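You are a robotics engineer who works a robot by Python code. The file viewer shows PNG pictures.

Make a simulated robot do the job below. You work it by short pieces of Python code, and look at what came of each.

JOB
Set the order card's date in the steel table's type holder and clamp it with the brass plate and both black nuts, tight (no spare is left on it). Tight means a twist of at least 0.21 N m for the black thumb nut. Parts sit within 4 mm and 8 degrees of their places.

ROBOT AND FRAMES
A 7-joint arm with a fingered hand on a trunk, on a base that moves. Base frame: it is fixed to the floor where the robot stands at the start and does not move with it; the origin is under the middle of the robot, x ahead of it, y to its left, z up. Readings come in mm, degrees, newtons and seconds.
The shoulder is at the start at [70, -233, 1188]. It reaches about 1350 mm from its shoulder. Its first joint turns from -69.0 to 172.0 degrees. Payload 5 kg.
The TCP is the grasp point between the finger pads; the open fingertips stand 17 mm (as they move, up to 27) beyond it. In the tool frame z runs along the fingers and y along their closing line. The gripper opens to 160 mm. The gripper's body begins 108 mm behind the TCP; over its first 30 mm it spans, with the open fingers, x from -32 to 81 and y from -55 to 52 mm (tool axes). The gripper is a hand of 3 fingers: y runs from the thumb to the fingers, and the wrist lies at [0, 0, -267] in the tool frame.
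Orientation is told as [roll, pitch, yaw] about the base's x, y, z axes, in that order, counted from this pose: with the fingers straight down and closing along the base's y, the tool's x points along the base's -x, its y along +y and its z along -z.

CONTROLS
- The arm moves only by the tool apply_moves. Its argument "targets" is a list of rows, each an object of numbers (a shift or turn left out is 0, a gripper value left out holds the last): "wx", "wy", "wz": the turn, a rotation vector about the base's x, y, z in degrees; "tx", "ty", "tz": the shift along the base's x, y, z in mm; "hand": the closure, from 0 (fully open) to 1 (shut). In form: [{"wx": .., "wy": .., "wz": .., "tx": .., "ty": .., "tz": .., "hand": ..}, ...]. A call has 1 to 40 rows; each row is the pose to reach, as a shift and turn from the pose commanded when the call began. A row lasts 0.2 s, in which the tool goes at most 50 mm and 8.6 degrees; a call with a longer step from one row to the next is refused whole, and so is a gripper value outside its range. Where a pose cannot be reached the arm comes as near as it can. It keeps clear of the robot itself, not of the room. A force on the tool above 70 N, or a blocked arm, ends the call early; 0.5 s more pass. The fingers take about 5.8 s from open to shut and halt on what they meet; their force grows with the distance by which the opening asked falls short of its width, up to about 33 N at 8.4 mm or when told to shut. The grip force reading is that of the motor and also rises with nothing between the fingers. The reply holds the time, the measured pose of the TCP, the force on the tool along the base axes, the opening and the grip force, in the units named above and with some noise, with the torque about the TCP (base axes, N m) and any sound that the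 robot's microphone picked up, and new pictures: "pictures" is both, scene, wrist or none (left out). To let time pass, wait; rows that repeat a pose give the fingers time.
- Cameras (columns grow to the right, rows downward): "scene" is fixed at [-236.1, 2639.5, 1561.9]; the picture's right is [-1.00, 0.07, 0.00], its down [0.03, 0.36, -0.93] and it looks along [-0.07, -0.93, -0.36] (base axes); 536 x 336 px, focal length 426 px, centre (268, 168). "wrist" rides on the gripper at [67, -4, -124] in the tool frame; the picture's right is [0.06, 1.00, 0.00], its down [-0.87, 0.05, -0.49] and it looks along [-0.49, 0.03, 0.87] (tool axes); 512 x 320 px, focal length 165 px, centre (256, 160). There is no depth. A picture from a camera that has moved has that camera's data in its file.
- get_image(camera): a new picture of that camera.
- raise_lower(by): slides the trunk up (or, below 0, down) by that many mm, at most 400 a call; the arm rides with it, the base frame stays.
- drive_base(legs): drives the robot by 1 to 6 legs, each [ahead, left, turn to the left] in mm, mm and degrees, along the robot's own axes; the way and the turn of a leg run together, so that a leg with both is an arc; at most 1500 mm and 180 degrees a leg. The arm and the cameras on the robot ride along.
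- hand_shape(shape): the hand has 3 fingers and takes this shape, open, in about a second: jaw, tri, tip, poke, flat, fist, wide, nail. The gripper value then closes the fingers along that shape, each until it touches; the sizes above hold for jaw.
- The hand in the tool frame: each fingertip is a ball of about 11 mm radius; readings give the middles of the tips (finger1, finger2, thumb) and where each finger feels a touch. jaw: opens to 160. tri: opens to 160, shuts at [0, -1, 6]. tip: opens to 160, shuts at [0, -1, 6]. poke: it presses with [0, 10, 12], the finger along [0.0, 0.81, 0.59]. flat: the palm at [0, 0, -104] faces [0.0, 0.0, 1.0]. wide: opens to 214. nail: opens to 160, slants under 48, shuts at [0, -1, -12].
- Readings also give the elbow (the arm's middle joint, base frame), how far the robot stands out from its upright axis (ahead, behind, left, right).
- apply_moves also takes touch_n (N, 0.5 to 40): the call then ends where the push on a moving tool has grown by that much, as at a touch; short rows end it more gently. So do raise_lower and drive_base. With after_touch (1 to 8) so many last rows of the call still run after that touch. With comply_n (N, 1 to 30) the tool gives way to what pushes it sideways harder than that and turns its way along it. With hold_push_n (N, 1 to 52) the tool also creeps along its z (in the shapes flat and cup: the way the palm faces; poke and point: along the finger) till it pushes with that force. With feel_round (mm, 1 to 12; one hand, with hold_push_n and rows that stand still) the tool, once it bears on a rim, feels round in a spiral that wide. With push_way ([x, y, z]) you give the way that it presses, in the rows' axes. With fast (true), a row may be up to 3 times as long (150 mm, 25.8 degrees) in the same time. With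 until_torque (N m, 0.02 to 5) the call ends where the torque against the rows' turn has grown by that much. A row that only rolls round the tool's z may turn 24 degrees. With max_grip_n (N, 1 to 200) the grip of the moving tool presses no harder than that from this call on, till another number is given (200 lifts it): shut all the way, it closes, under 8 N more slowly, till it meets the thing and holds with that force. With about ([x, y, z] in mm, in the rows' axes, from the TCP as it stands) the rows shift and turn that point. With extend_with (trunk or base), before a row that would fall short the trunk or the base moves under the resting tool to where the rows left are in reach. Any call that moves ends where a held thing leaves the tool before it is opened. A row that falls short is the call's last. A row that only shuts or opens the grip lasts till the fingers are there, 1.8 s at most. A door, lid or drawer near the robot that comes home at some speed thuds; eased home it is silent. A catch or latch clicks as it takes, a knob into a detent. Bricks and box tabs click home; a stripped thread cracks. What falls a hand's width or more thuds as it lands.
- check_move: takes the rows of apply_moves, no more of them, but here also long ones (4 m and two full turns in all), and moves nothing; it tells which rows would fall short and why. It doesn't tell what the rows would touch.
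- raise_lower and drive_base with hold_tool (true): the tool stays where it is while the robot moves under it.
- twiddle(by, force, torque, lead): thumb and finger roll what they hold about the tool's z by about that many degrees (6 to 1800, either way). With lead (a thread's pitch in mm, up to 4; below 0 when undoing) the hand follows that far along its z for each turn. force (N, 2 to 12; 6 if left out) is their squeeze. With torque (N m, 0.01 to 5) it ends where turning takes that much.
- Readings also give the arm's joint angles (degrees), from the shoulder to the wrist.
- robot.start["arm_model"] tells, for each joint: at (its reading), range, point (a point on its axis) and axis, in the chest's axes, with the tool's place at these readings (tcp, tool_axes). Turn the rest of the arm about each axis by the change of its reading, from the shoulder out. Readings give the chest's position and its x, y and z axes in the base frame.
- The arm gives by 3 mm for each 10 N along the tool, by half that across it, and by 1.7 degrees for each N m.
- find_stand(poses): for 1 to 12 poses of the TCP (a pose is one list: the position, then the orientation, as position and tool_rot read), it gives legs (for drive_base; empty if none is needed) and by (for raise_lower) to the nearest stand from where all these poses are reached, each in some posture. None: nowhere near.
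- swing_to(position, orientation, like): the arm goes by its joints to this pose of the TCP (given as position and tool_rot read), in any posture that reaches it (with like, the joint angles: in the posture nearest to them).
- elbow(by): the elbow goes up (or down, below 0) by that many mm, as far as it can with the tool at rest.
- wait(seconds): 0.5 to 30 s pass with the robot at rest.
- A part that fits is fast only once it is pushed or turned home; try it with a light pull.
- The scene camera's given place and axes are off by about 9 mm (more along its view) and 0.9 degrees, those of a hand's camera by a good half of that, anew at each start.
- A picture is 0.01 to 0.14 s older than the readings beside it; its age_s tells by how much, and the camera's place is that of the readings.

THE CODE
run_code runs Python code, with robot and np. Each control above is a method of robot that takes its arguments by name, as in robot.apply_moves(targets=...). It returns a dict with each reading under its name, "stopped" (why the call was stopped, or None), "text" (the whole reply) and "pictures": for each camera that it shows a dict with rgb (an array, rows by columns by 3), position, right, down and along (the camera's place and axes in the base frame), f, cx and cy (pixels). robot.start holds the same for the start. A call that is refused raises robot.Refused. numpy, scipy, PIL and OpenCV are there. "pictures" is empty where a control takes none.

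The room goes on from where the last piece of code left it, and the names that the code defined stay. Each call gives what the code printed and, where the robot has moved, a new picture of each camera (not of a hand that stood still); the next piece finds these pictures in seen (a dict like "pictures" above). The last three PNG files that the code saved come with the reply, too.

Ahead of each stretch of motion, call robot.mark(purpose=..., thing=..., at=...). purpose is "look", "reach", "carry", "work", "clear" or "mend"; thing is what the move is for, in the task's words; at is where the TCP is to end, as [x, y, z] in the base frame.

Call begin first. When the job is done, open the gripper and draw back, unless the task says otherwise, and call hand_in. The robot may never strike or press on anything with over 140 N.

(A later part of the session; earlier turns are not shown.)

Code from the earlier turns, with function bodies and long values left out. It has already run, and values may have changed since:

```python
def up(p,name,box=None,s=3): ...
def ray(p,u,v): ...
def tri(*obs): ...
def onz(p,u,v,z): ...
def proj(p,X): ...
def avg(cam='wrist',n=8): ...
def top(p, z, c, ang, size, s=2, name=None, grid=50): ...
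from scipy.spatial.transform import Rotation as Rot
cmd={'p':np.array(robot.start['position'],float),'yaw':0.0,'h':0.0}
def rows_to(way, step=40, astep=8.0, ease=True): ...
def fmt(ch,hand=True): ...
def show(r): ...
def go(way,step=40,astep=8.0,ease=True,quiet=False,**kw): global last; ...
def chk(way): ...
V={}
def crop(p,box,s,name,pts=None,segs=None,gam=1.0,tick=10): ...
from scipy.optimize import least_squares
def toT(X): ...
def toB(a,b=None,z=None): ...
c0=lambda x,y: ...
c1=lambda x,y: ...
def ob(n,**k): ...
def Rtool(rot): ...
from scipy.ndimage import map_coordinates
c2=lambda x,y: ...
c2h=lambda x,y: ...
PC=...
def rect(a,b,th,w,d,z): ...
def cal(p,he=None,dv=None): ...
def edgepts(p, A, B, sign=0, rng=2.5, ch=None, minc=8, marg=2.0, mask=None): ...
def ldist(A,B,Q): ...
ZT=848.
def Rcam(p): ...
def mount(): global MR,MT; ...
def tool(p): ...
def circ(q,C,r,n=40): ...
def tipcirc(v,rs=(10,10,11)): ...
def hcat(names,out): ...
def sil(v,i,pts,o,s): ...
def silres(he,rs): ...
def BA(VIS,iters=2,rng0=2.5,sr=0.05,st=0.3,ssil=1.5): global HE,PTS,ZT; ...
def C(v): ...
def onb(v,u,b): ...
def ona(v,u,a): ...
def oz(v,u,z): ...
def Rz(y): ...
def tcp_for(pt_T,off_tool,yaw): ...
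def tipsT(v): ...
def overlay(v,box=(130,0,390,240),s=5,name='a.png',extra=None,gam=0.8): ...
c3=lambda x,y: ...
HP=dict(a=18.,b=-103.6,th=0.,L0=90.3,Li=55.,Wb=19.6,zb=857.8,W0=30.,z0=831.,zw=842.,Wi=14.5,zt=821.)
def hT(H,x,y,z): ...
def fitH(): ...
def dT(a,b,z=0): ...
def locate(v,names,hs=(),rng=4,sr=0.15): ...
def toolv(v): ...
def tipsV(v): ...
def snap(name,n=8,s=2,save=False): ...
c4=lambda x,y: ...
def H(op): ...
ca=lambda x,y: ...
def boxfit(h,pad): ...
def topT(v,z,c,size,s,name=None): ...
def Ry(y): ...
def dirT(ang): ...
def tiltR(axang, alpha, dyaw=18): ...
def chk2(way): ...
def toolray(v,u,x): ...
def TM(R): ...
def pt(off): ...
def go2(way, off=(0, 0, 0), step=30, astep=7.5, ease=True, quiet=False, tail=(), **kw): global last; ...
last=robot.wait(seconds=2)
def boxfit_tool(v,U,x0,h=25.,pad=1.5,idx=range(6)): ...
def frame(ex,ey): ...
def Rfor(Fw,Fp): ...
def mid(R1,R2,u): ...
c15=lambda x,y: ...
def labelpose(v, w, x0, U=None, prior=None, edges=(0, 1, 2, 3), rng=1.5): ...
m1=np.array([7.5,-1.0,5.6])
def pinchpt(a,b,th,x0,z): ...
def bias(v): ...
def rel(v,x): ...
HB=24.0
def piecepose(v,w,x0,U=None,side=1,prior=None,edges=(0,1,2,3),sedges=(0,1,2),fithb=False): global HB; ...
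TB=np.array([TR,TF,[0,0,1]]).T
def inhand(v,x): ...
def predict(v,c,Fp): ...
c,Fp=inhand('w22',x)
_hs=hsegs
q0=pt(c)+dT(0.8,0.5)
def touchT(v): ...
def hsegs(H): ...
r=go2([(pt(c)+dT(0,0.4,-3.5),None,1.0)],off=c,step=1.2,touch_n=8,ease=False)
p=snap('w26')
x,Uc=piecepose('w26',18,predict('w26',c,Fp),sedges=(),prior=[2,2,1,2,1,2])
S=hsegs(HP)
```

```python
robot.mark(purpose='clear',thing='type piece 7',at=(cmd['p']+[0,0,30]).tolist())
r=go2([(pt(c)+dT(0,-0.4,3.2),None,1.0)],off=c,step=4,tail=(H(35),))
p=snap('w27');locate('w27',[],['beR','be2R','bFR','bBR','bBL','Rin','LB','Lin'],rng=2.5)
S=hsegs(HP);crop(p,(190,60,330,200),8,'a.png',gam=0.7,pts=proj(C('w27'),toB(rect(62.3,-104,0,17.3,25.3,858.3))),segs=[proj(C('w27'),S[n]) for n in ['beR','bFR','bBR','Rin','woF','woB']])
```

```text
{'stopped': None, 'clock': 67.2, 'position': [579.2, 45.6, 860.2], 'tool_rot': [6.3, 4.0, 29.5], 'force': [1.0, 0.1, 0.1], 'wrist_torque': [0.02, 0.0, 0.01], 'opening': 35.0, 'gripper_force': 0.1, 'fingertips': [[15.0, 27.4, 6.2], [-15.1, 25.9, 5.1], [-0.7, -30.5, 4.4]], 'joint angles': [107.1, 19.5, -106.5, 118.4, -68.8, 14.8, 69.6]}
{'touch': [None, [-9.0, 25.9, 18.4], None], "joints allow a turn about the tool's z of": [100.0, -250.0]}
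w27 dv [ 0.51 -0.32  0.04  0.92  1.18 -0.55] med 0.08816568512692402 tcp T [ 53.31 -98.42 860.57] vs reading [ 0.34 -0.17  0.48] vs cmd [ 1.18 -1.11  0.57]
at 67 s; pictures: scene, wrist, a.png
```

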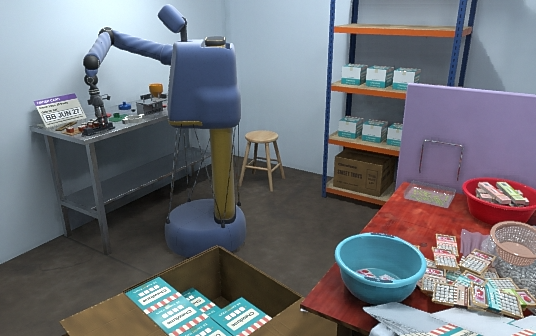

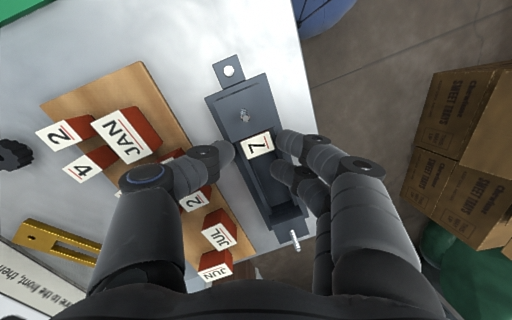

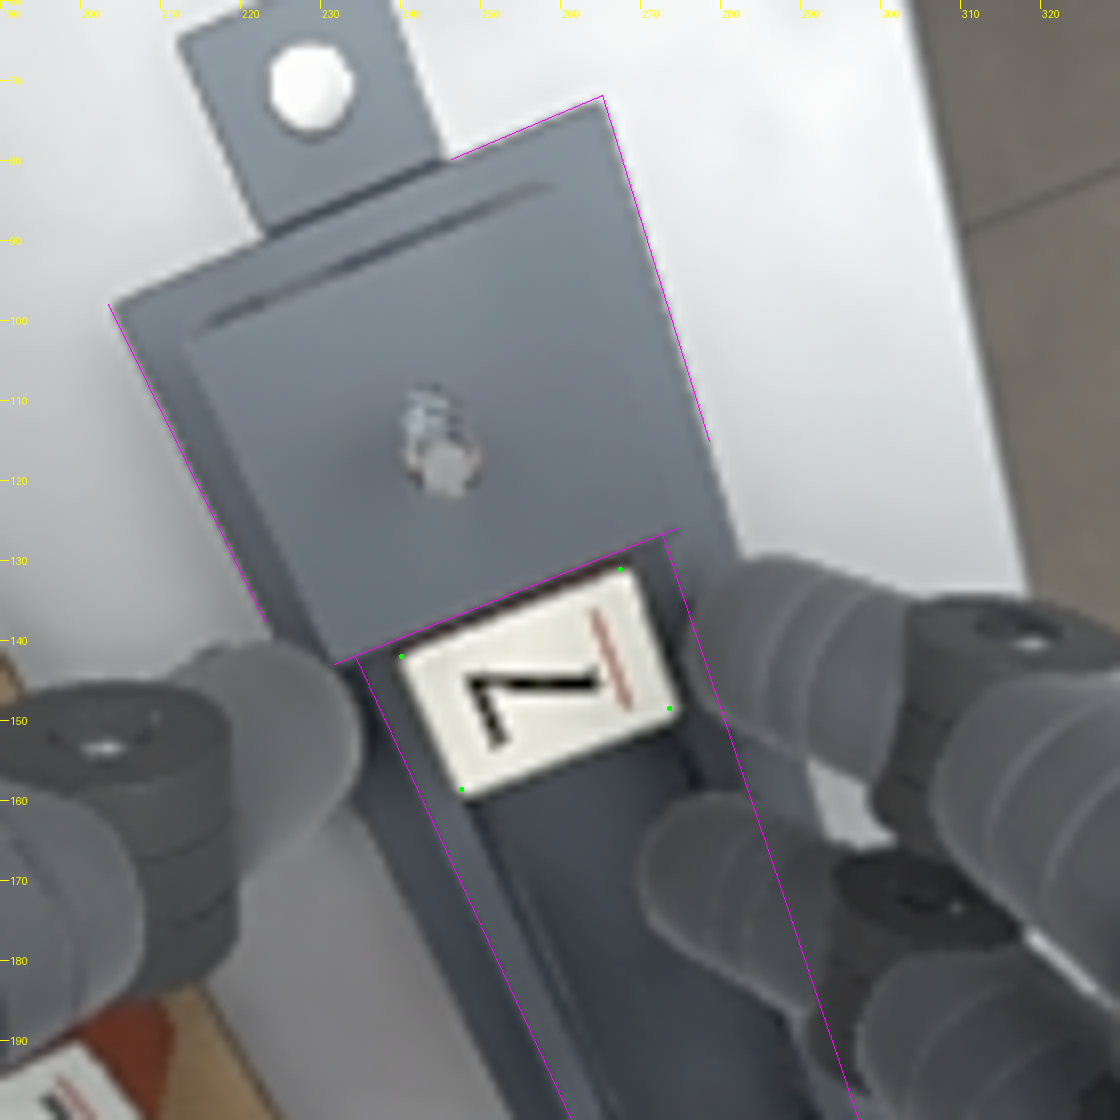

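```python
x7,Uc=labelpose('w27',18,[62.3,-104.4,858.3,0,0,0],prior=[2,2,3,1,1,2])
a,b,th,_=PC['2'];Rg=Ry(53.3+th-22)
robot.mark(purpose='reach',thing='type piece 2',at=(pinchpt(a,b,th,-1,847.5)-TM(Rg)@m1).tolist())
r=go2([(pt(m1)+[0,0,19],None,None),(pt(m1)+dT(-8,15,28),mid(cmd['R'],Rg,.3),None),(pinchpt(a,b,th,0,880)+dT(2,-12),mid(cmd['R'],Rg,.9),H(32)),(pinchpt(a,b,th,0,870)+dT(0,-3),Rg,H(30))],off=m1,step=16)
p=snap('w28');locate('w28',['2','4'],['RB','Rin','bBR'],rng=3)
x,Uc=labelpose('w28',18,[a,b,ZT,0,0,th],prior=[2,2,.5,.3,.3,5]);print(tipsV('w28'),rel('w28',x))
overlay('w28',(150,50,400,220),5)
```

```text
w27 label [  62.81 -104.33  860.98   -0.05   -0.08   -0.48] sd [0.26 0.08 0.65 0.93 0.79 0.52] med 0.04904039868298121
{'stopped': None, 'clock': 69.3, 'position': [659.3, 28.3, 875.8], 'tool_rot': [0.6, 0.2, 34.6], 'force': [0.4, 0.5, 0.4], 'wrist_torque': [-0.01, 0.0, 0.0], 'opening': 28.8, 'gripper_force': 0.1, 'fingertips': [[15.7, 25.3, 5.7], [-15.1, 25.9, 5.1], [0.7, -26.7, 5.1]], 'joint angles': [110.1, 18.3, -109.2, 112.0, -71.0, 13.2, 57.9]}
{"joints allow a turn about the tool's z of": [110.0, -240.0]}
w28 dv [ 0.06  0.4   0.12 -0.96 -0.62 -0.51] med 0.08700597258746323 tcp T [ 20.58 -23.71 875.75] vs reading [ 0.87 -0.32  0.07] vs cmd [ 0.08 -0.88  0.15]
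w28 label [ 27.99 -21.28 853.44  -0.     0.05   3.76] sd [0.19 0.11 0.46 0.3  0.3  0.58] med 0.07030492995807658
[[ 27.39 -52.8  870.59]
 [ -2.   -43.54 871.07]
 [ 29.74   1.27 870.16]] [[ -2.69 -31.41  17.15]
 [-31.4  -20.24  17.61]
 [  3.2   22.39  16.72]]
at 69 s; pictures: scene, wrist, a.png
```

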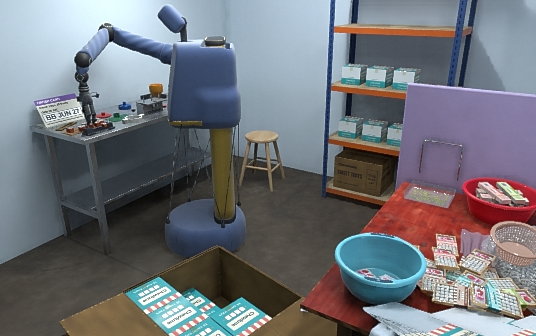

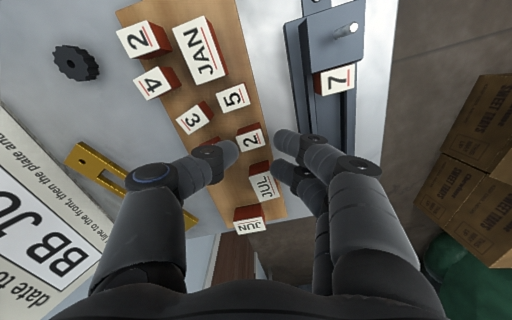

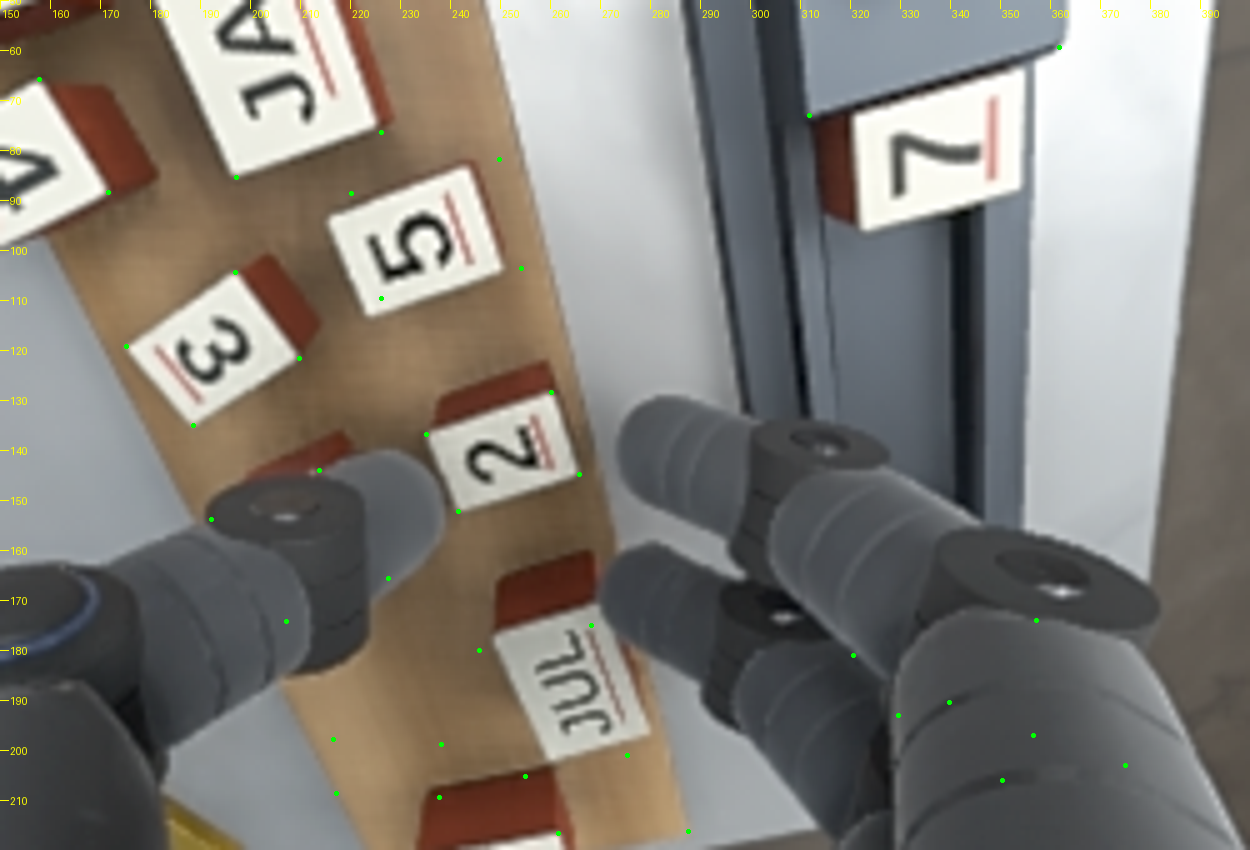

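```python
_=labelpose('w28',18,[62.5,-104.33,859.5,0,0,0],prior=[2,.3,3,.5,.5,2],rng=2.5)
t=pt(m1)+dirT(th+90)*0.2;t[2]=848.0
r=go2([(t+[0,0,14],None,None),(t,None,None)],off=m1,step=4,touch_n=4)
p=snap('w29');locate('w29',['3','4'],['RB','Rin','bBR'],rng=3)
x,Uc=labelpose('w29',18,[a,b,ZT,0,0,th],prior=[2,2,.5,.3,.3,5],rng=3);print(tipsV('w29'),rel('w29',x))
overlay('w29',(170,90,320,210),7)
```

```text
w28 label [  62.6  -103.46  861.26   -0.3    -0.02   -0.35] sd [0.11 0.26 0.6  0.52 0.48 0.36] med 0.07428013757713253
{'stopped': None, 'clock': 71.0, 'position': [658.5, 26.7, 854.3], 'tool_rot': [0.3, 0.0, 34.7], 'force': [-0.5, -0.6, -0.1], 'wrist_torque': [0.0, 0.0, 0.0], 'opening': 30.8, 'gripper_force': 0.1, 'fingertips': [[15.7, 25.3, 5.7], [-15.1, 25.9, 5.1], [0.7, -26.7, 5.1]], 'joint angles': [108.5, 18.2, -109.9, 112.0, -70.4, 11.0, 57.9]}
{'touch': [None, None, [-4.4, -35.2, 1.7]], "joints allow a turn about the tool's z of": [110.0, -240.0]}
w29 dv [ 0.02  0.07  0.07  0.43 -0.12  0.47] med 0.12687345277624257 tcp T [ 21.18 -23.59 853.49] vs reading [-0.23 -0.59 -0.5 ] vs cmd [ 0.7  -0.96 -0.11]
w29 label [ 28.39 -22.41 853.63   0.02   0.05   3.29] sd [0.22 0.1  0.46 0.3  0.29 0.5 ] med 0.07536708070481578
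[[ 27.97 -52.63 848.02]
 [ -1.41 -43.36 848.63]
 [ 30.35   1.44 848.14]] [[ -2.14 -30.15  -5.6 ]
 [-30.94 -19.21  -5.02]
 [  3.33  23.7   -5.5 ]]
at 71 s; pictures: scene, wrist, a.png
```

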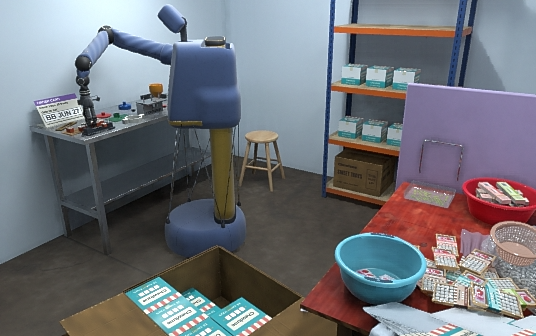

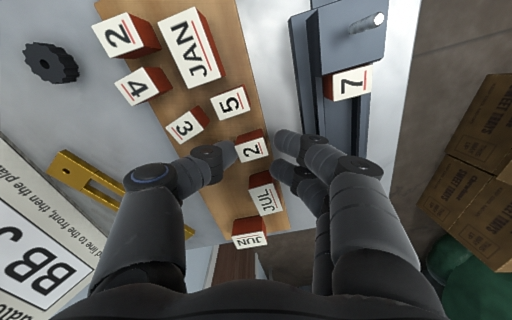

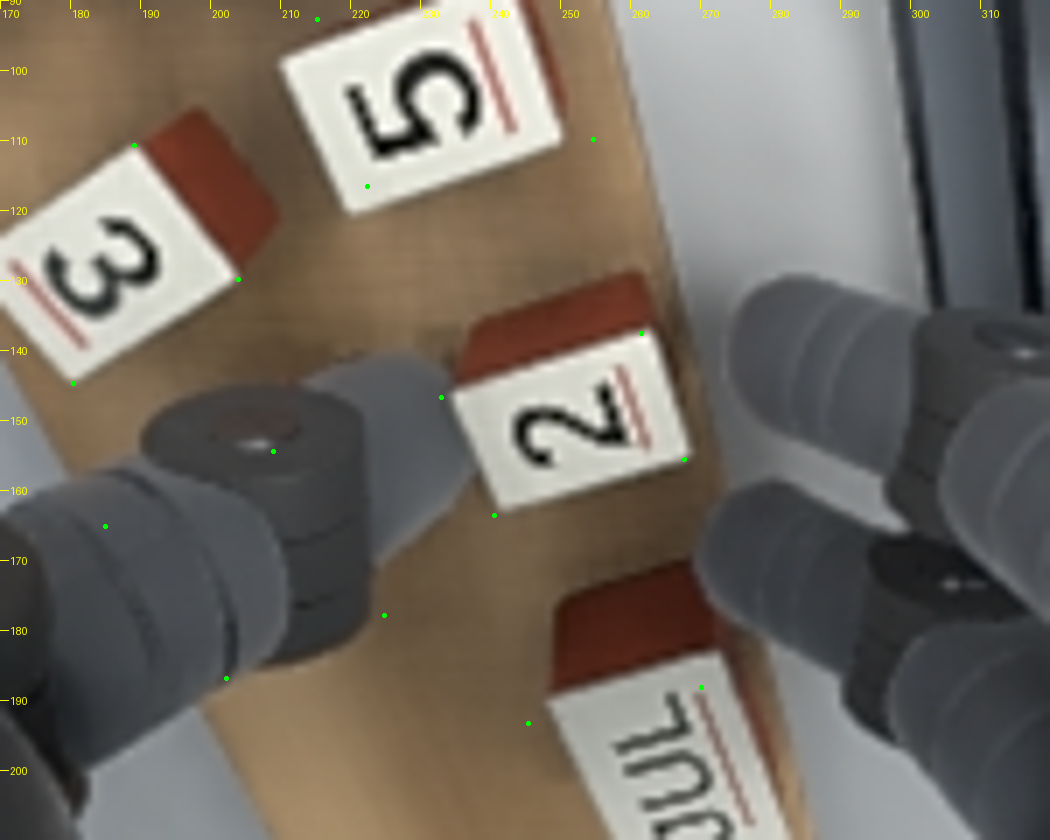

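```python
def labelpose(v,w,x0,U=None,prior=None,edges=(0,1,2,3),rng=1.5,pr=True):
    M=rect(0,0,0,w-.3,25.7,0);q=C(v);x0=np.array(x0,float)
    prior=np.array(prior if prior is not None else [5,5,2,10,10,20.])
    def X(x): return M@Rot.from_euler('xyz',x[3:],degrees=True).as_matrix().T+x[:3]
    x=x0.copy()
    if U is None and rng>2:
        U0=proj(q,toB(X(x)));g=V[v]['rgb'][...,1:].astype(float).mean(2);best=None
        L=np.linspace(.15,.85,8)[:,None];P=[];N=[]
        for i in edges:
            A,B=U0[i],U0[(i+1)%4];t=(B-A)/np.linalg.norm(B-A);P.append(A+(B-A)*L);N.append(np.tile([-t[1],t[0]],(8,1)))
        P=np.vstack(P)-.5;N=np.vstack(N)*1.2
        for du in np.arange(-rng,rng+.1,.5):
            for dw in np.arange(-rng,rng+.1,.5):
                Q=P+[du,dw];sc=(map_coordinates(g,(Q-N).T[::-1],order=1)-map_coordinates(g,(Q+N).T[::-1],order=1)).sum()
                if best is None or sc>best[0]: best=(sc,du,dw)
        U=U0+best[1:]
    if U is not None: x=least_squares(lambda x:np.r_[(proj(q,toB(X(x)))-U).ravel()/.5,(x-x0)/prior],x).x
    for it in range(3):
        Uc=proj(q,toB(X(x)));E=[(i,edgepts(V[v],Uc[i],Uc[(i+1)%4],-1,2 if it==0 else 1.3,ch=[0,0.3,0.7],minc=12)) for i in edges]
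        def res(x):
            Uc=proj(q,toB(X(x)));return np.r_[np.concatenate([ldist(Uc[i],Uc[(i+1)%4],Q)-.3 for i,Q in E])/.4,(x-x0)/prior]
        s=least_squares(res,x,loss='soft_l1');x=s.x
    if pr: print(v,'label',x,'sd',np.sqrt(np.diag(np.linalg.inv(s.jac.T@s.jac))),[len(e[1]) for e in E])
    return x,proj(q,toB(X(x)))
def piecepose(v,w,x0,U=None,side=1,prior=None,edges=(0,1,2,3),sedges=(0,1,2),fithb=False,rng=1.5):
    global HB
    x,_=labelpose(v,w,x0,U,prior,edges,rng,False);q=C(v);x0=np.array(x0,float);prior=np.array(prior if prior is not None else [5,5,2,10,10,20.])
    def X(x): return np.vstack([rect(0,0,0,w-.3,25.7,0),rect(0,0,0,w,26,-x[6])])@Rot.from_euler('xyz',x[3:6],degrees=True).as_matrix().T+x[:3]
    i,j=side,(side+1)%4;SE=[[(i,i+4),(i+4,j+4),(j+4,j)][k] for k in sedges];x=np.r_[x,HB]
    for it in range(4):
        Uc=proj(q,toB(X(x)))
        E=[(k,(k+1)%4,edgepts(V[v],Uc[k],Uc[(k+1)%4],-1,1.3,ch=[0,0.3,0.7],minc=12),.3,.4) for k in edges]
        E+=[(a,b,edgepts(V[v],Uc[a],Uc[b],0,2.5 if it==0 else 1.3,ch=[.3,.59,.11],minc=8,marg=1.5),0,.5) for a,b in SE]
        def res(x):
            Uc=proj(q,toB(X(x)));return np.r_[np.concatenate([(ldist(Uc[a],Uc[b],Q)-o)/s for a,b,Q,o,s in E]),(x[:6]-x0)/prior,(x[6]-HB)/(5 if fithb else .1)]
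        s=least_squares(res,x,loss='soft_l1');x=s.x
    print(v,'piece',x,'sd',np.sqrt(np.diag(np.linalg.inv(s.jac.T@s.jac))),[len(e[2]) for e in E])
    if fithb: HB=x[6]
    return x[:6],proj(q,toB(X(x)))
x7,_=labelpose('w27',18,[62.3,-104.4,858.8,0,0,0],prior=[2,2,3,.3,.3,2])
x7b,_=labelpose('w29',18,[62.3,-104.4,858.8,0,0,0],prior=[2,2,3,.3,.3,2],rng=3)
x,_=piecepose('w29',18,x,prior=[2,2,3,.3,.3,2],fithb=True)
t=pt(m1)+dirT(th+90)*2.8-dirT(th)*1.8+[0,0,-0.4]
r=go2([(t,None,H(23.5))],off=m1,step=3,tail=(1.0,),max_grip_n=20)
robot.mark(purpose='carry',thing='type piece 2',at=toB(34,-98,861).tolist())
r=go2([(cmd['p']+[0,0,14],None,1.0)],step=6)
p=snap('w30');x,Uc=piecepose('w30',18,predict('w30',c,Fp),rng=6)
print(rel('w30',x));crop(V['w30'],(215,105,305,195),10,'a.png',gam=0.7,pts=Uc)
```

```text
w27 label [  62.01 -104.28  858.97   -0.     -0.06   -0.49] sd [0.24 0.08 0.59 0.3  0.3  0.45] [12, 21, 12, 20]
w29 label [  62.03 -104.47  858.08   -0.      0.02   -0.53] sd [0.12 0.23 0.55 0.3  0.3  0.3 ] [0, 31, 18, 28]
w29 piece [ 27.67 -22.23 852.16  -0.05   0.05   3.31  24.29] sd [0.28 0.11 0.6  0.3  0.29 0.43 0.59] [12, 21, 11, 19, 4, 19, 3]
{'stopped': None, 'clock': 72.4, 'position': [661.9, 27.5, 853.3], 'tool_rot': [0.3, 0.0, 34.7], 'force': [-0.2, -0.4, 1.1], 'wrist_torque': [-0.03, -0.02, -0.01], 'opening': 20.3, 'gripper_force': 19.6, 'fingertips': [[15.9, 24.2, 5.9], [-14.5, 8.6, 2.2], [-0.1, -16.1, 1.7]], 'joint angles': [108.4, 18.2, -110.0, 111.5, -70.4, 11.1, 57.5]}
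{'touch': [[12.3, 16.3, 4.1], None, [4.0, -8.7, 3.4]], "joints allow a turn about the tool's z of": [110.0, -240.0]}
{'stopped': None, 'clock': 73.5, 'position': [663.3, 27.6, 867.5], 'tool_rot': [0.3, 0.0, 34.7], 'force': [0.8, 0.1, -0.2], 'wrist_torque': [-0.02, -0.01, 0.02], 'opening': 14.9, 'gripper_force': 20.1, 'fingertips': [[15.3, 24.8, 7.5], [-15.4, 4.5, 2.3], [0.4, -15.5, 3.1]], 'joint angles': [109.5, 18.2, -109.8, 111.6, -70.5, 12.3, 57.7]}
{'touch': [[11.2, 16.9, 5.8], None, [3.8, -8.3, 4.3]], "joints allow a turn about the tool's z of": [110.0, -240.0]}
w30 piece [ 22.89 -27.82 865.23   6.4    0.27   5.45  24.3 ] sd [0.28 0.12 0.62 1.   0.37 0.61 0.1 ] [11, 21, 11, 20, 5, 19, 4]
[[ -1.02 -22.06  -2.3 ]
 [-20.77   9.4   -0.84]
 [  1.82  21.03  -2.99]]
at 73 s; pictures: scene, wrist, a.png
```

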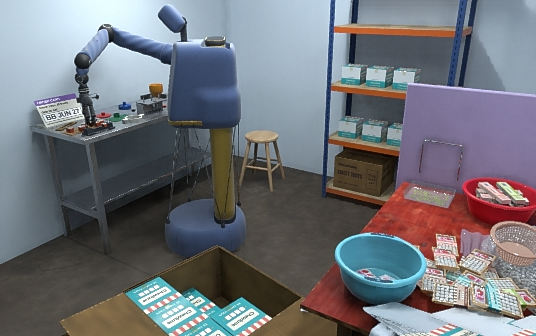

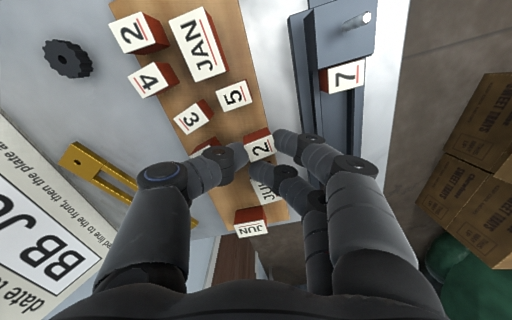

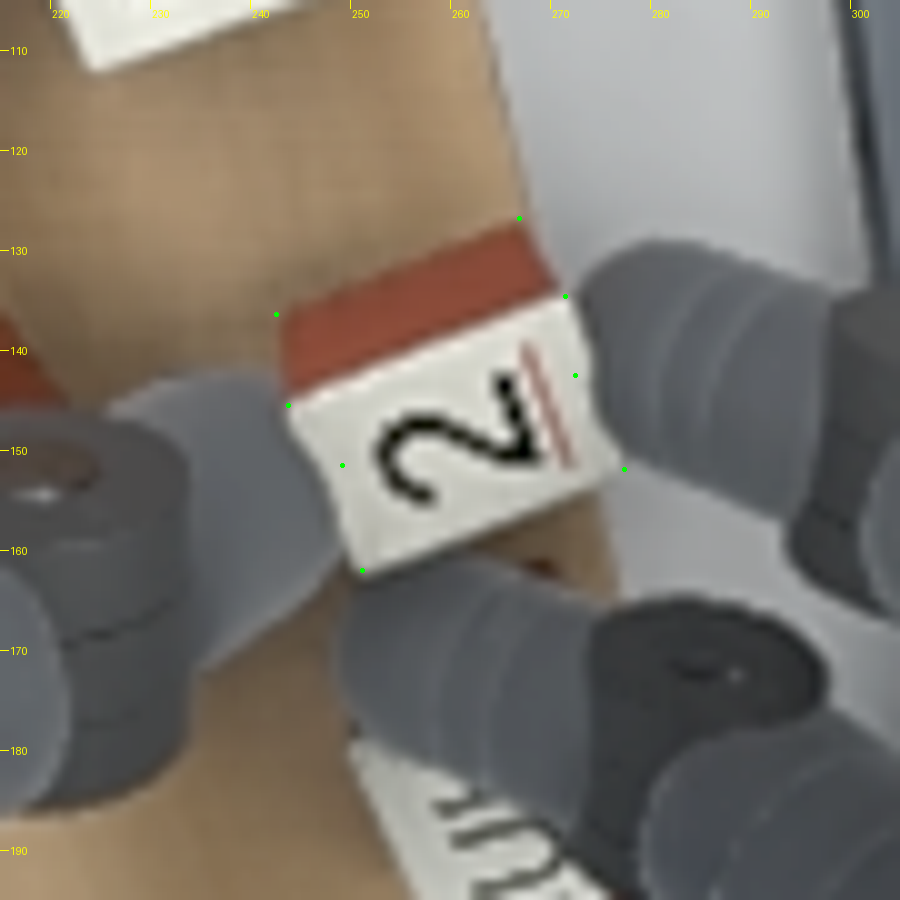

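```python
c,Fp=inhand('w30',x);Rn=Rfor(TB,Fp);R0=cmd['R']
r=go2([(toB(25,-38,876),mid(R0,Rn,.2),1.0),(toB(40,-98,878),Rn,1.0),(toB(40.8,-103.4,872.5),Rn,1.0)],off=c,step=16)
p=snap('w31');RS=['beR','be2R','bFR','bBR','bBL','Rin','LB','Lin'];locate('w31',[],RS,rng=2.5)
x,Uc=piecepose('w31',18,predict('w31',c,Fp),sedges=(0,2),prior=[2,2,1,1,.5,2],rng=3);print(rel('w31',x))
S=hsegs(HP);crop(p,(190,60,330,200),8,'a.png',gam=0.7,pts=Uc,segs=[proj(C('w31'),S[n]) for n in ['beR','bFR','bBR','Rin','woF','woB']])
```

```text
{'stopped': None, 'clock': 75.2, 'position': [591.0, 59.9, 873.4], 'tool_rot': [6.3, 3.1, 29.5], 'force': [0.2, 0.7, 0.6], 'wrist_torque': [0.0, 0.02, 0.0], 'opening': 14.3, 'gripper_force': 20.1, 'fingertips': [[15.3, 24.8, 7.5], [-15.4, 4.5, 2.3], [0.3, -16.4, 3.7]], 'joint angles': [107.7, 18.6, -105.6, 116.9, -69.0, 15.5, 69.3]}
{'touch': [[12.0, 17.3, 5.8], None, [3.5, -8.3, 5.1]], "joints allow a turn about the tool's z of": [100.0, -250.0]}
w31 dv [ 0.73 -0.2   0.08  0.57  1.31 -0.49] med 0.0982782478704905 tcp T [ 35.92 -97.75 874.39] vs reading [ 0.7  -0.3   0.23] vs cmd [ 0.   -1.86  0.16]
w31 piece [  40.44 -105.08  871.8    -0.17   -0.11   -0.24   24.29] sd [0.31 0.11 0.71 0.74 0.69 0.56 0.1 ] [11, 21, 11, 19, 3, 3]
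[[ -0.53 -22.27  -1.24]
 [-20.41   9.12  -0.1 ]
 [  2.43  21.62  -2.79]]
at 75 s; pictures: scene, wrist, a.png
```

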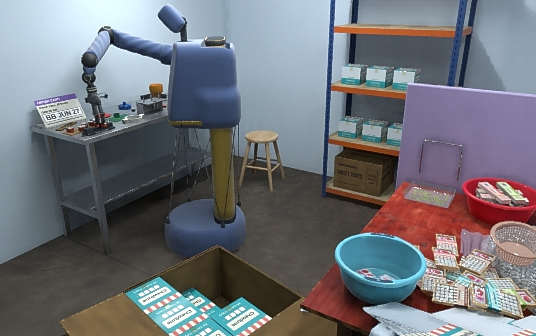

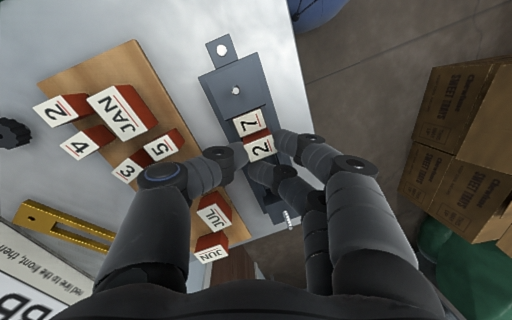

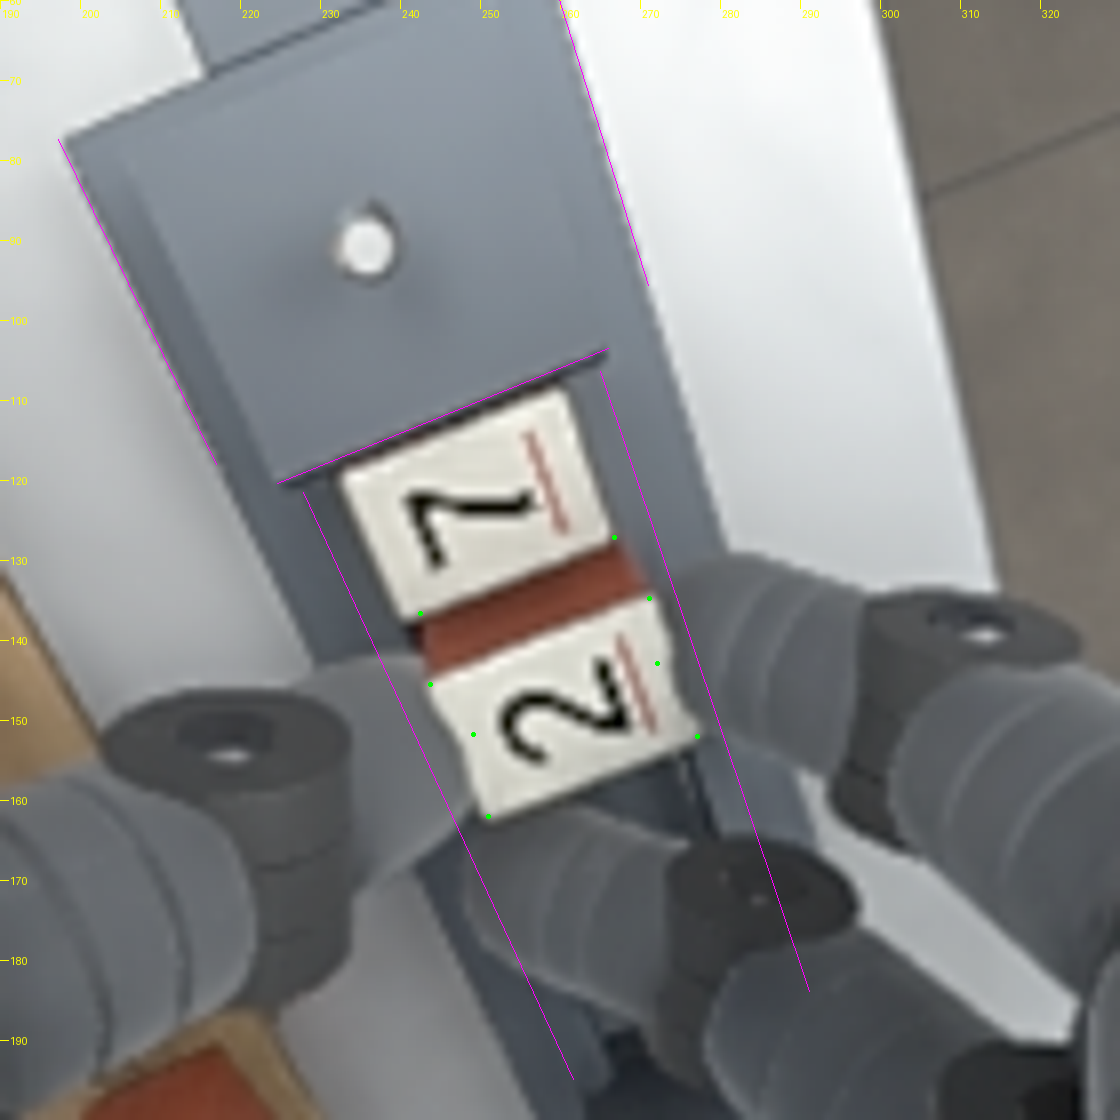

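```python
q0=pt(c)
r=go2([(q0+dT(0.3,1.1,-1.5),None,1.0),(q0+dT(1,1.1,-10),None,1.0),(q0+dT(3.5,1.1,-12),None,1.0),(q0+dT(3.6,1.1,-14),None,1.0)],off=c,step=2,touch_n=6,ease=False)
p=snap('w32');locate('w32',[],RS,rng=2.5)
x,Uc=labelpose('w32',18,predict('w32',c,Fp),prior=[2,2,1,1,.5,2],edges=(0,2,3));print(tipsV('w32'),np.array(r['force'])@TB)
x7,_=labelpose('w32',18,[62.3,-104.4,858.8,0,0,0],prior=[2,2,.3,.3,.3,2],edges=(0,1,2))
S=hsegs(HP);crop(p,(190,60,330,200),8,'a.png',gam=0.7,pts=Uc,segs=[proj(C('w32'),S[n]) for n in ['beR','bFR','bBR','Rin','woF','woB']])
```

```text
{'stopped': None, 'clock': 77.2, 'position': [591.1, 54.6, 861.8], 'tool_rot': [6.5, 3.0, 29.4], 'force': [2.6, 2.1, 3.2], 'wrist_torque': [0.05, 0.01, -0.05], 'opening': 14.4, 'gripper_force': 19.6, 'fingertips': [[15.3, 24.8, 7.5], [-15.4, 4.5, 2.3], [0.3, -16.4, 3.7]], 'joint angles': [106.8, 19.0, -106.0, 117.1, -68.7, 14.3, 69.0]}
{'touch': [[11.9, 17.7, 5.9], None, [3.8, -7.9, 5.1]], "joints allow a turn about the tool's z of": [100.0, -250.0]}
w32 dv [ 0.59 -0.27  0.05  1.28  1.83 -0.54] med 0.08380948901996925 tcp T [ 39.1  -95.75 862.19] vs reading [-0.19 -0.47  0.71] vs cmd [-0.42 -0.96  1.96]
w32 label [  42.61 -103.07  858.44   -0.26   -0.51   -0.96] sd [0.56 0.11 1.08 0.94 0.5  0.75] [11, 11, 19]
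[[  42.95 -125.35  858.38]
 [  23.23  -93.86  859.47]
 [  46.14  -81.49  856.75]] [-3.24  0.83  3.2 ]
w32 label [  62.22 -104.15  858.83   -0.      0.     -0.23] sd [0.1  0.07 0.28 0.3  0.3  0.49] [13, 22, 13]
at 77 s; pictures: scene, wrist, a.png
```

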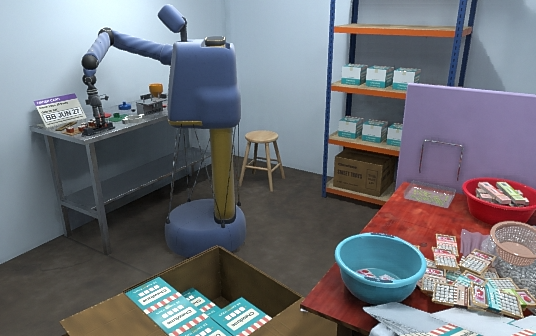

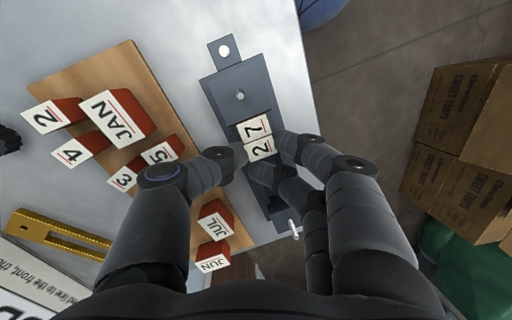

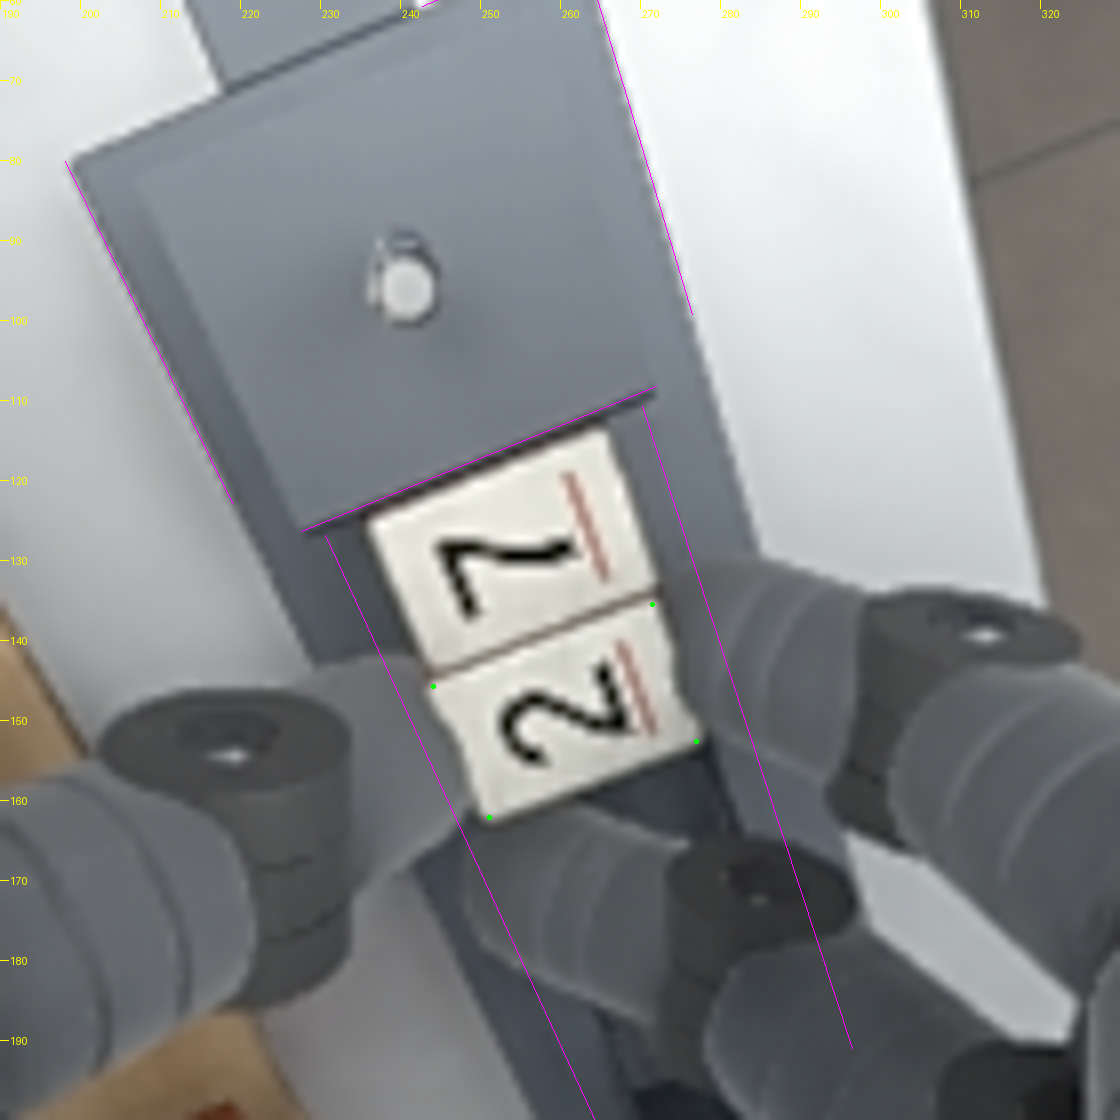

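```python
robot.mark(purpose='clear',thing='type piece 2',at=(cmd['p']+[0,0,22]).tolist())
r=go2([(None,None,None)],tail=(H(34),),quiet=True)
p=snap('w33');locate('w33',[],RS,rng=2.5)
x2,Uc=labelpose('w33',18,[44,-104,858.8,0,0,0],prior=[2,2,.3,.3,.3,2],edges=(0,2,3));crop(p,(200,90,320,210),5,'b.png',gam=0.7,pts=Uc)
a,b,th,_=PC['BB'];Rg=Ry(53.3+th+21);m2=np.array([-7.5,-1,5.6])
robot.mark(purpose='reach',thing='type piece BB',at=(pinchpt(a,b,th,-2,846.5)-TM(Rg)@m2).tolist())
r=go2([(pt(m2)+[0,0,19],None,None),(pt(m2)+dT(-2,20,26),mid(cmd['R'],Rg,.2),None),(pinchpt(a,b,th,-5,882)+dT(2,-14),mid(cmd['R'],Rg,.9),None),(pinchpt(a,b,th,-5,870),Rg,H(32))],off=m2,step=18)
p=snap('w34');locate('w34',['3','4'],[],rng=3)
x,Uc=labelpose('w34',28,[a,b,ZT,0,0,th],prior=[2,2,.5,.3,.3,5],rng=4);print(tipsV('w34'),rel('w34',x))
overlay('w34',(150,50,400,220),5)
```

```text
w33 dv [ 0.65 -0.18  0.07  1.03  1.92 -0.48] med 0.09255168816434176 tcp T [ 39.05 -95.74 862.02] vs reading [-0.16 -0.47  0.64] vs cmd [-0.47 -0.95  1.79]
w33 label [  44.1  -103.46  858.89    0.01   -0.     -0.66] sd [0.18 0.08 0.3  0.3  0.3  0.63] [11, 11, 19]
{'stopped': None, 'clock': 81.5, 'position': [697.7, -4.7, 875.2], 'tool_rot': [0.2, 0.1, 84.1], 'force': [0.0, -0.9, 0.7], 'wrist_torque': [-0.02, 0.0, 0.02], 'opening': 30.3, 'gripper_force': 0.1, 'fingertips': [[14.8, 27.6, 7.1], [-15.5, 27.1, 6.8], [-0.3, -27.7, 5.2]], 'joint angles': [112.8, 19.4, -114.6, 108.7, -67.7, 15.1, 3.5]}
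{"joints allow a turn about the tool's z of": [170.0, -180.0]}
w34 dv [-0.05 -0.03 -0.03  0.54 -0.54  0.04] med 0.09176612643258696 tcp T [ 22.77  26.36 875.33] vs reading [ 0.55 -0.19 -0.24] vs cmd [ 2.41 -1.58 -0.27]
w34 label [ 17.78  28.1  851.46   0.03  -0.11  14.25] sd [0.28 0.18 0.68 0.3  0.31 0.5 ] [16, 18, 17, 16]
[[ 49.62  10.17 868.38]
 [ 23.32  -4.88 868.66]
 [  8.37  49.99 869.98]] [[ 26.48 -25.2   16.88]
 [ -2.71 -33.33  17.22]
 [ -3.7   23.54  18.51]]
at 82 s; pictures: scene, wrist, b.png, a.png
```

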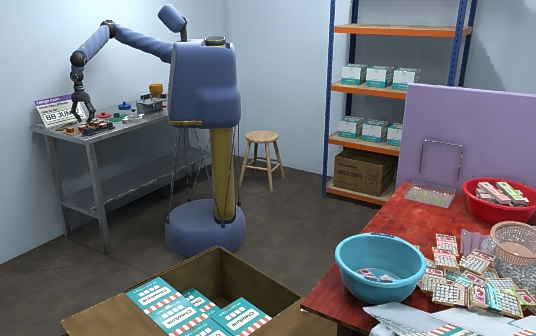

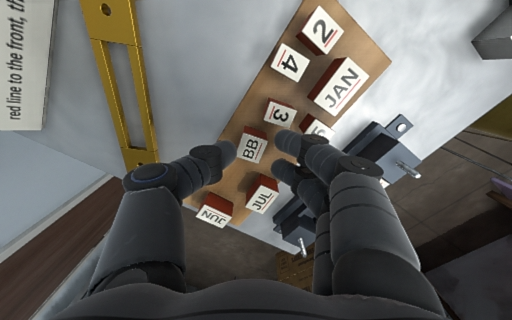

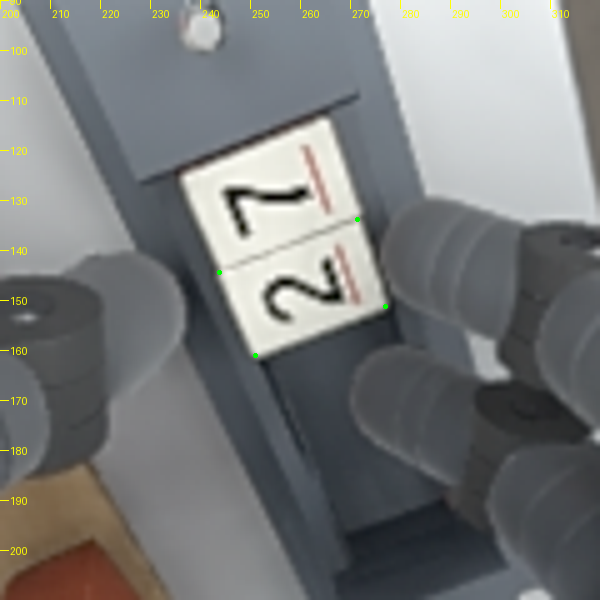

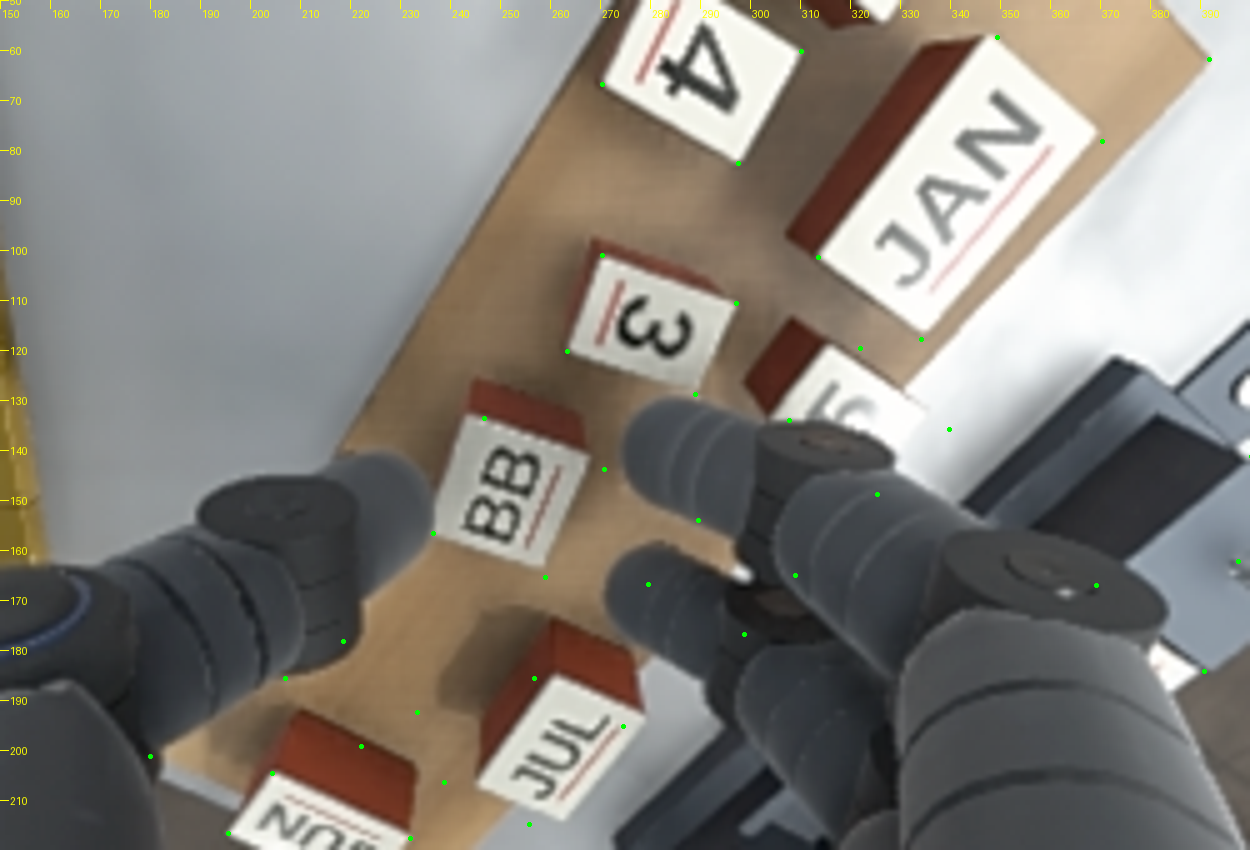

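```python
for w in (26,27,28): x,Uc=labelpose('w34',w,[18.5,28,ZT,0,0,14],prior=[2,2,5,.3,.3,5],edges=(0,1,3))
for w in (38,39,40): labelpose('w5',w,PC['JUN'][:2]+[ZT,0,0,89.4],prior=[2,2,5,.3,.3,5],edges=(1,2,3))
x,Uc=labelpose('w34',27.5,[18.5,28,ZT,0,0,14],prior=[2,2,.1,.3,.3,5],edges=(0,1,3));a,b,th=x[0],x[1],x[5]
Rg=Ry(53.3+th+21);bi=bias('w34')
r=go2([(pinchpt(a,b,th,-7.5,865)-bi,Rg,None),(pinchpt(a,b,th,-7.5,846.6)-bi,Rg,None)],off=m2,step=4.5,touch_n=4)
p=snap('w35');locate('w35',['4'],['RB','bBR','beR','be2R'],rng=3)
x,Uc=labelpose('w35',27.5,x,prior=[2,2,.5,.3,.3,5],rng=3);print(rel('w35',x))
overlay('w35',(170,70,340,220),6,extra=Uc)
```

```text
w34 label [ 21.66  31.4  861.42   0.02   0.03  13.98] sd [0.35 0.31 0.91 0.3  0.3  0.54] [16, 19, 16]
w34 label [ 19.57  29.68 856.09   0.03   0.02  13.96] sd [0.35 0.31 0.92 0.3  0.3  0.54] [16, 18, 17]
w34 label [ 17.53  27.99 850.84   0.02  -0.03  13.86] sd [0.37 0.33 0.96 0.3  0.3  0.57] [16, 17, 16]
w5 label [-92.48  14.72 858.45   0.05  -0.02  89.5 ] sd [0.07 0.06 0.31 0.3  0.3  0.22] [24, 40, 25]
w5 label [-91.94  14.36 855.17   0.04  -0.02  89.49] sd [0.07 0.06 0.32 0.3  0.3  0.22] [24, 40, 24]
w5 label [-91.39  14.01 851.9    0.04  -0.02  89.48] sd [0.07 0.06 0.33 0.3  0.3  0.22] [23, 40, 24]
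w34 label [ 18.49  28.78 853.28   0.02   0.01  13.89] sd [0.09 0.11 0.1  0.3  0.28 0.55] [16, 18, 16]
{'stopped': None, 'clock': 83.3, 'position': [704.8, -1.0, 851.5], 'tool_rot': [0.3, -0.1, 88.0], 'force': [-0.2, -0.5, 0.8], 'wrist_torque': [-0.02, 0.03, 0.03], 'opening': 30.0, 'gripper_force': 0.1, 'fingertips': [[14.8, 27.6, 7.1], [-15.5, 27.1, 6.8], [-0.3, -27.7, 5.2]], 'joint angles': [111.2, 18.8, -115.6, 107.5, -66.6, 13.6, -1.1]}
{"joints allow a turn about the tool's z of": [170.0, -180.0]}
w35 dv [-0.36  0.63  0.31 -0.61 -2.52  0.59] med 0.08131094320814373 tcp T [ 17.19  30.06 850.11] vs reading [ 1.49 -0.14 -1.31] vs cmd [ 1.67 -1.97 -2.37]
w35 label [ 18.26  28.27 852.01   0.07   0.02  12.51] sd [0.2  0.17 0.47 0.29 0.28 0.39] [19, 21, 20, 19]
[[ 23.5  -18.09  -8.59]
 [ -4.73 -29.1   -8.08]
 [-11.42  27.39  -7.64]]
at 83 s; pictures: scene, wrist, a.png
```

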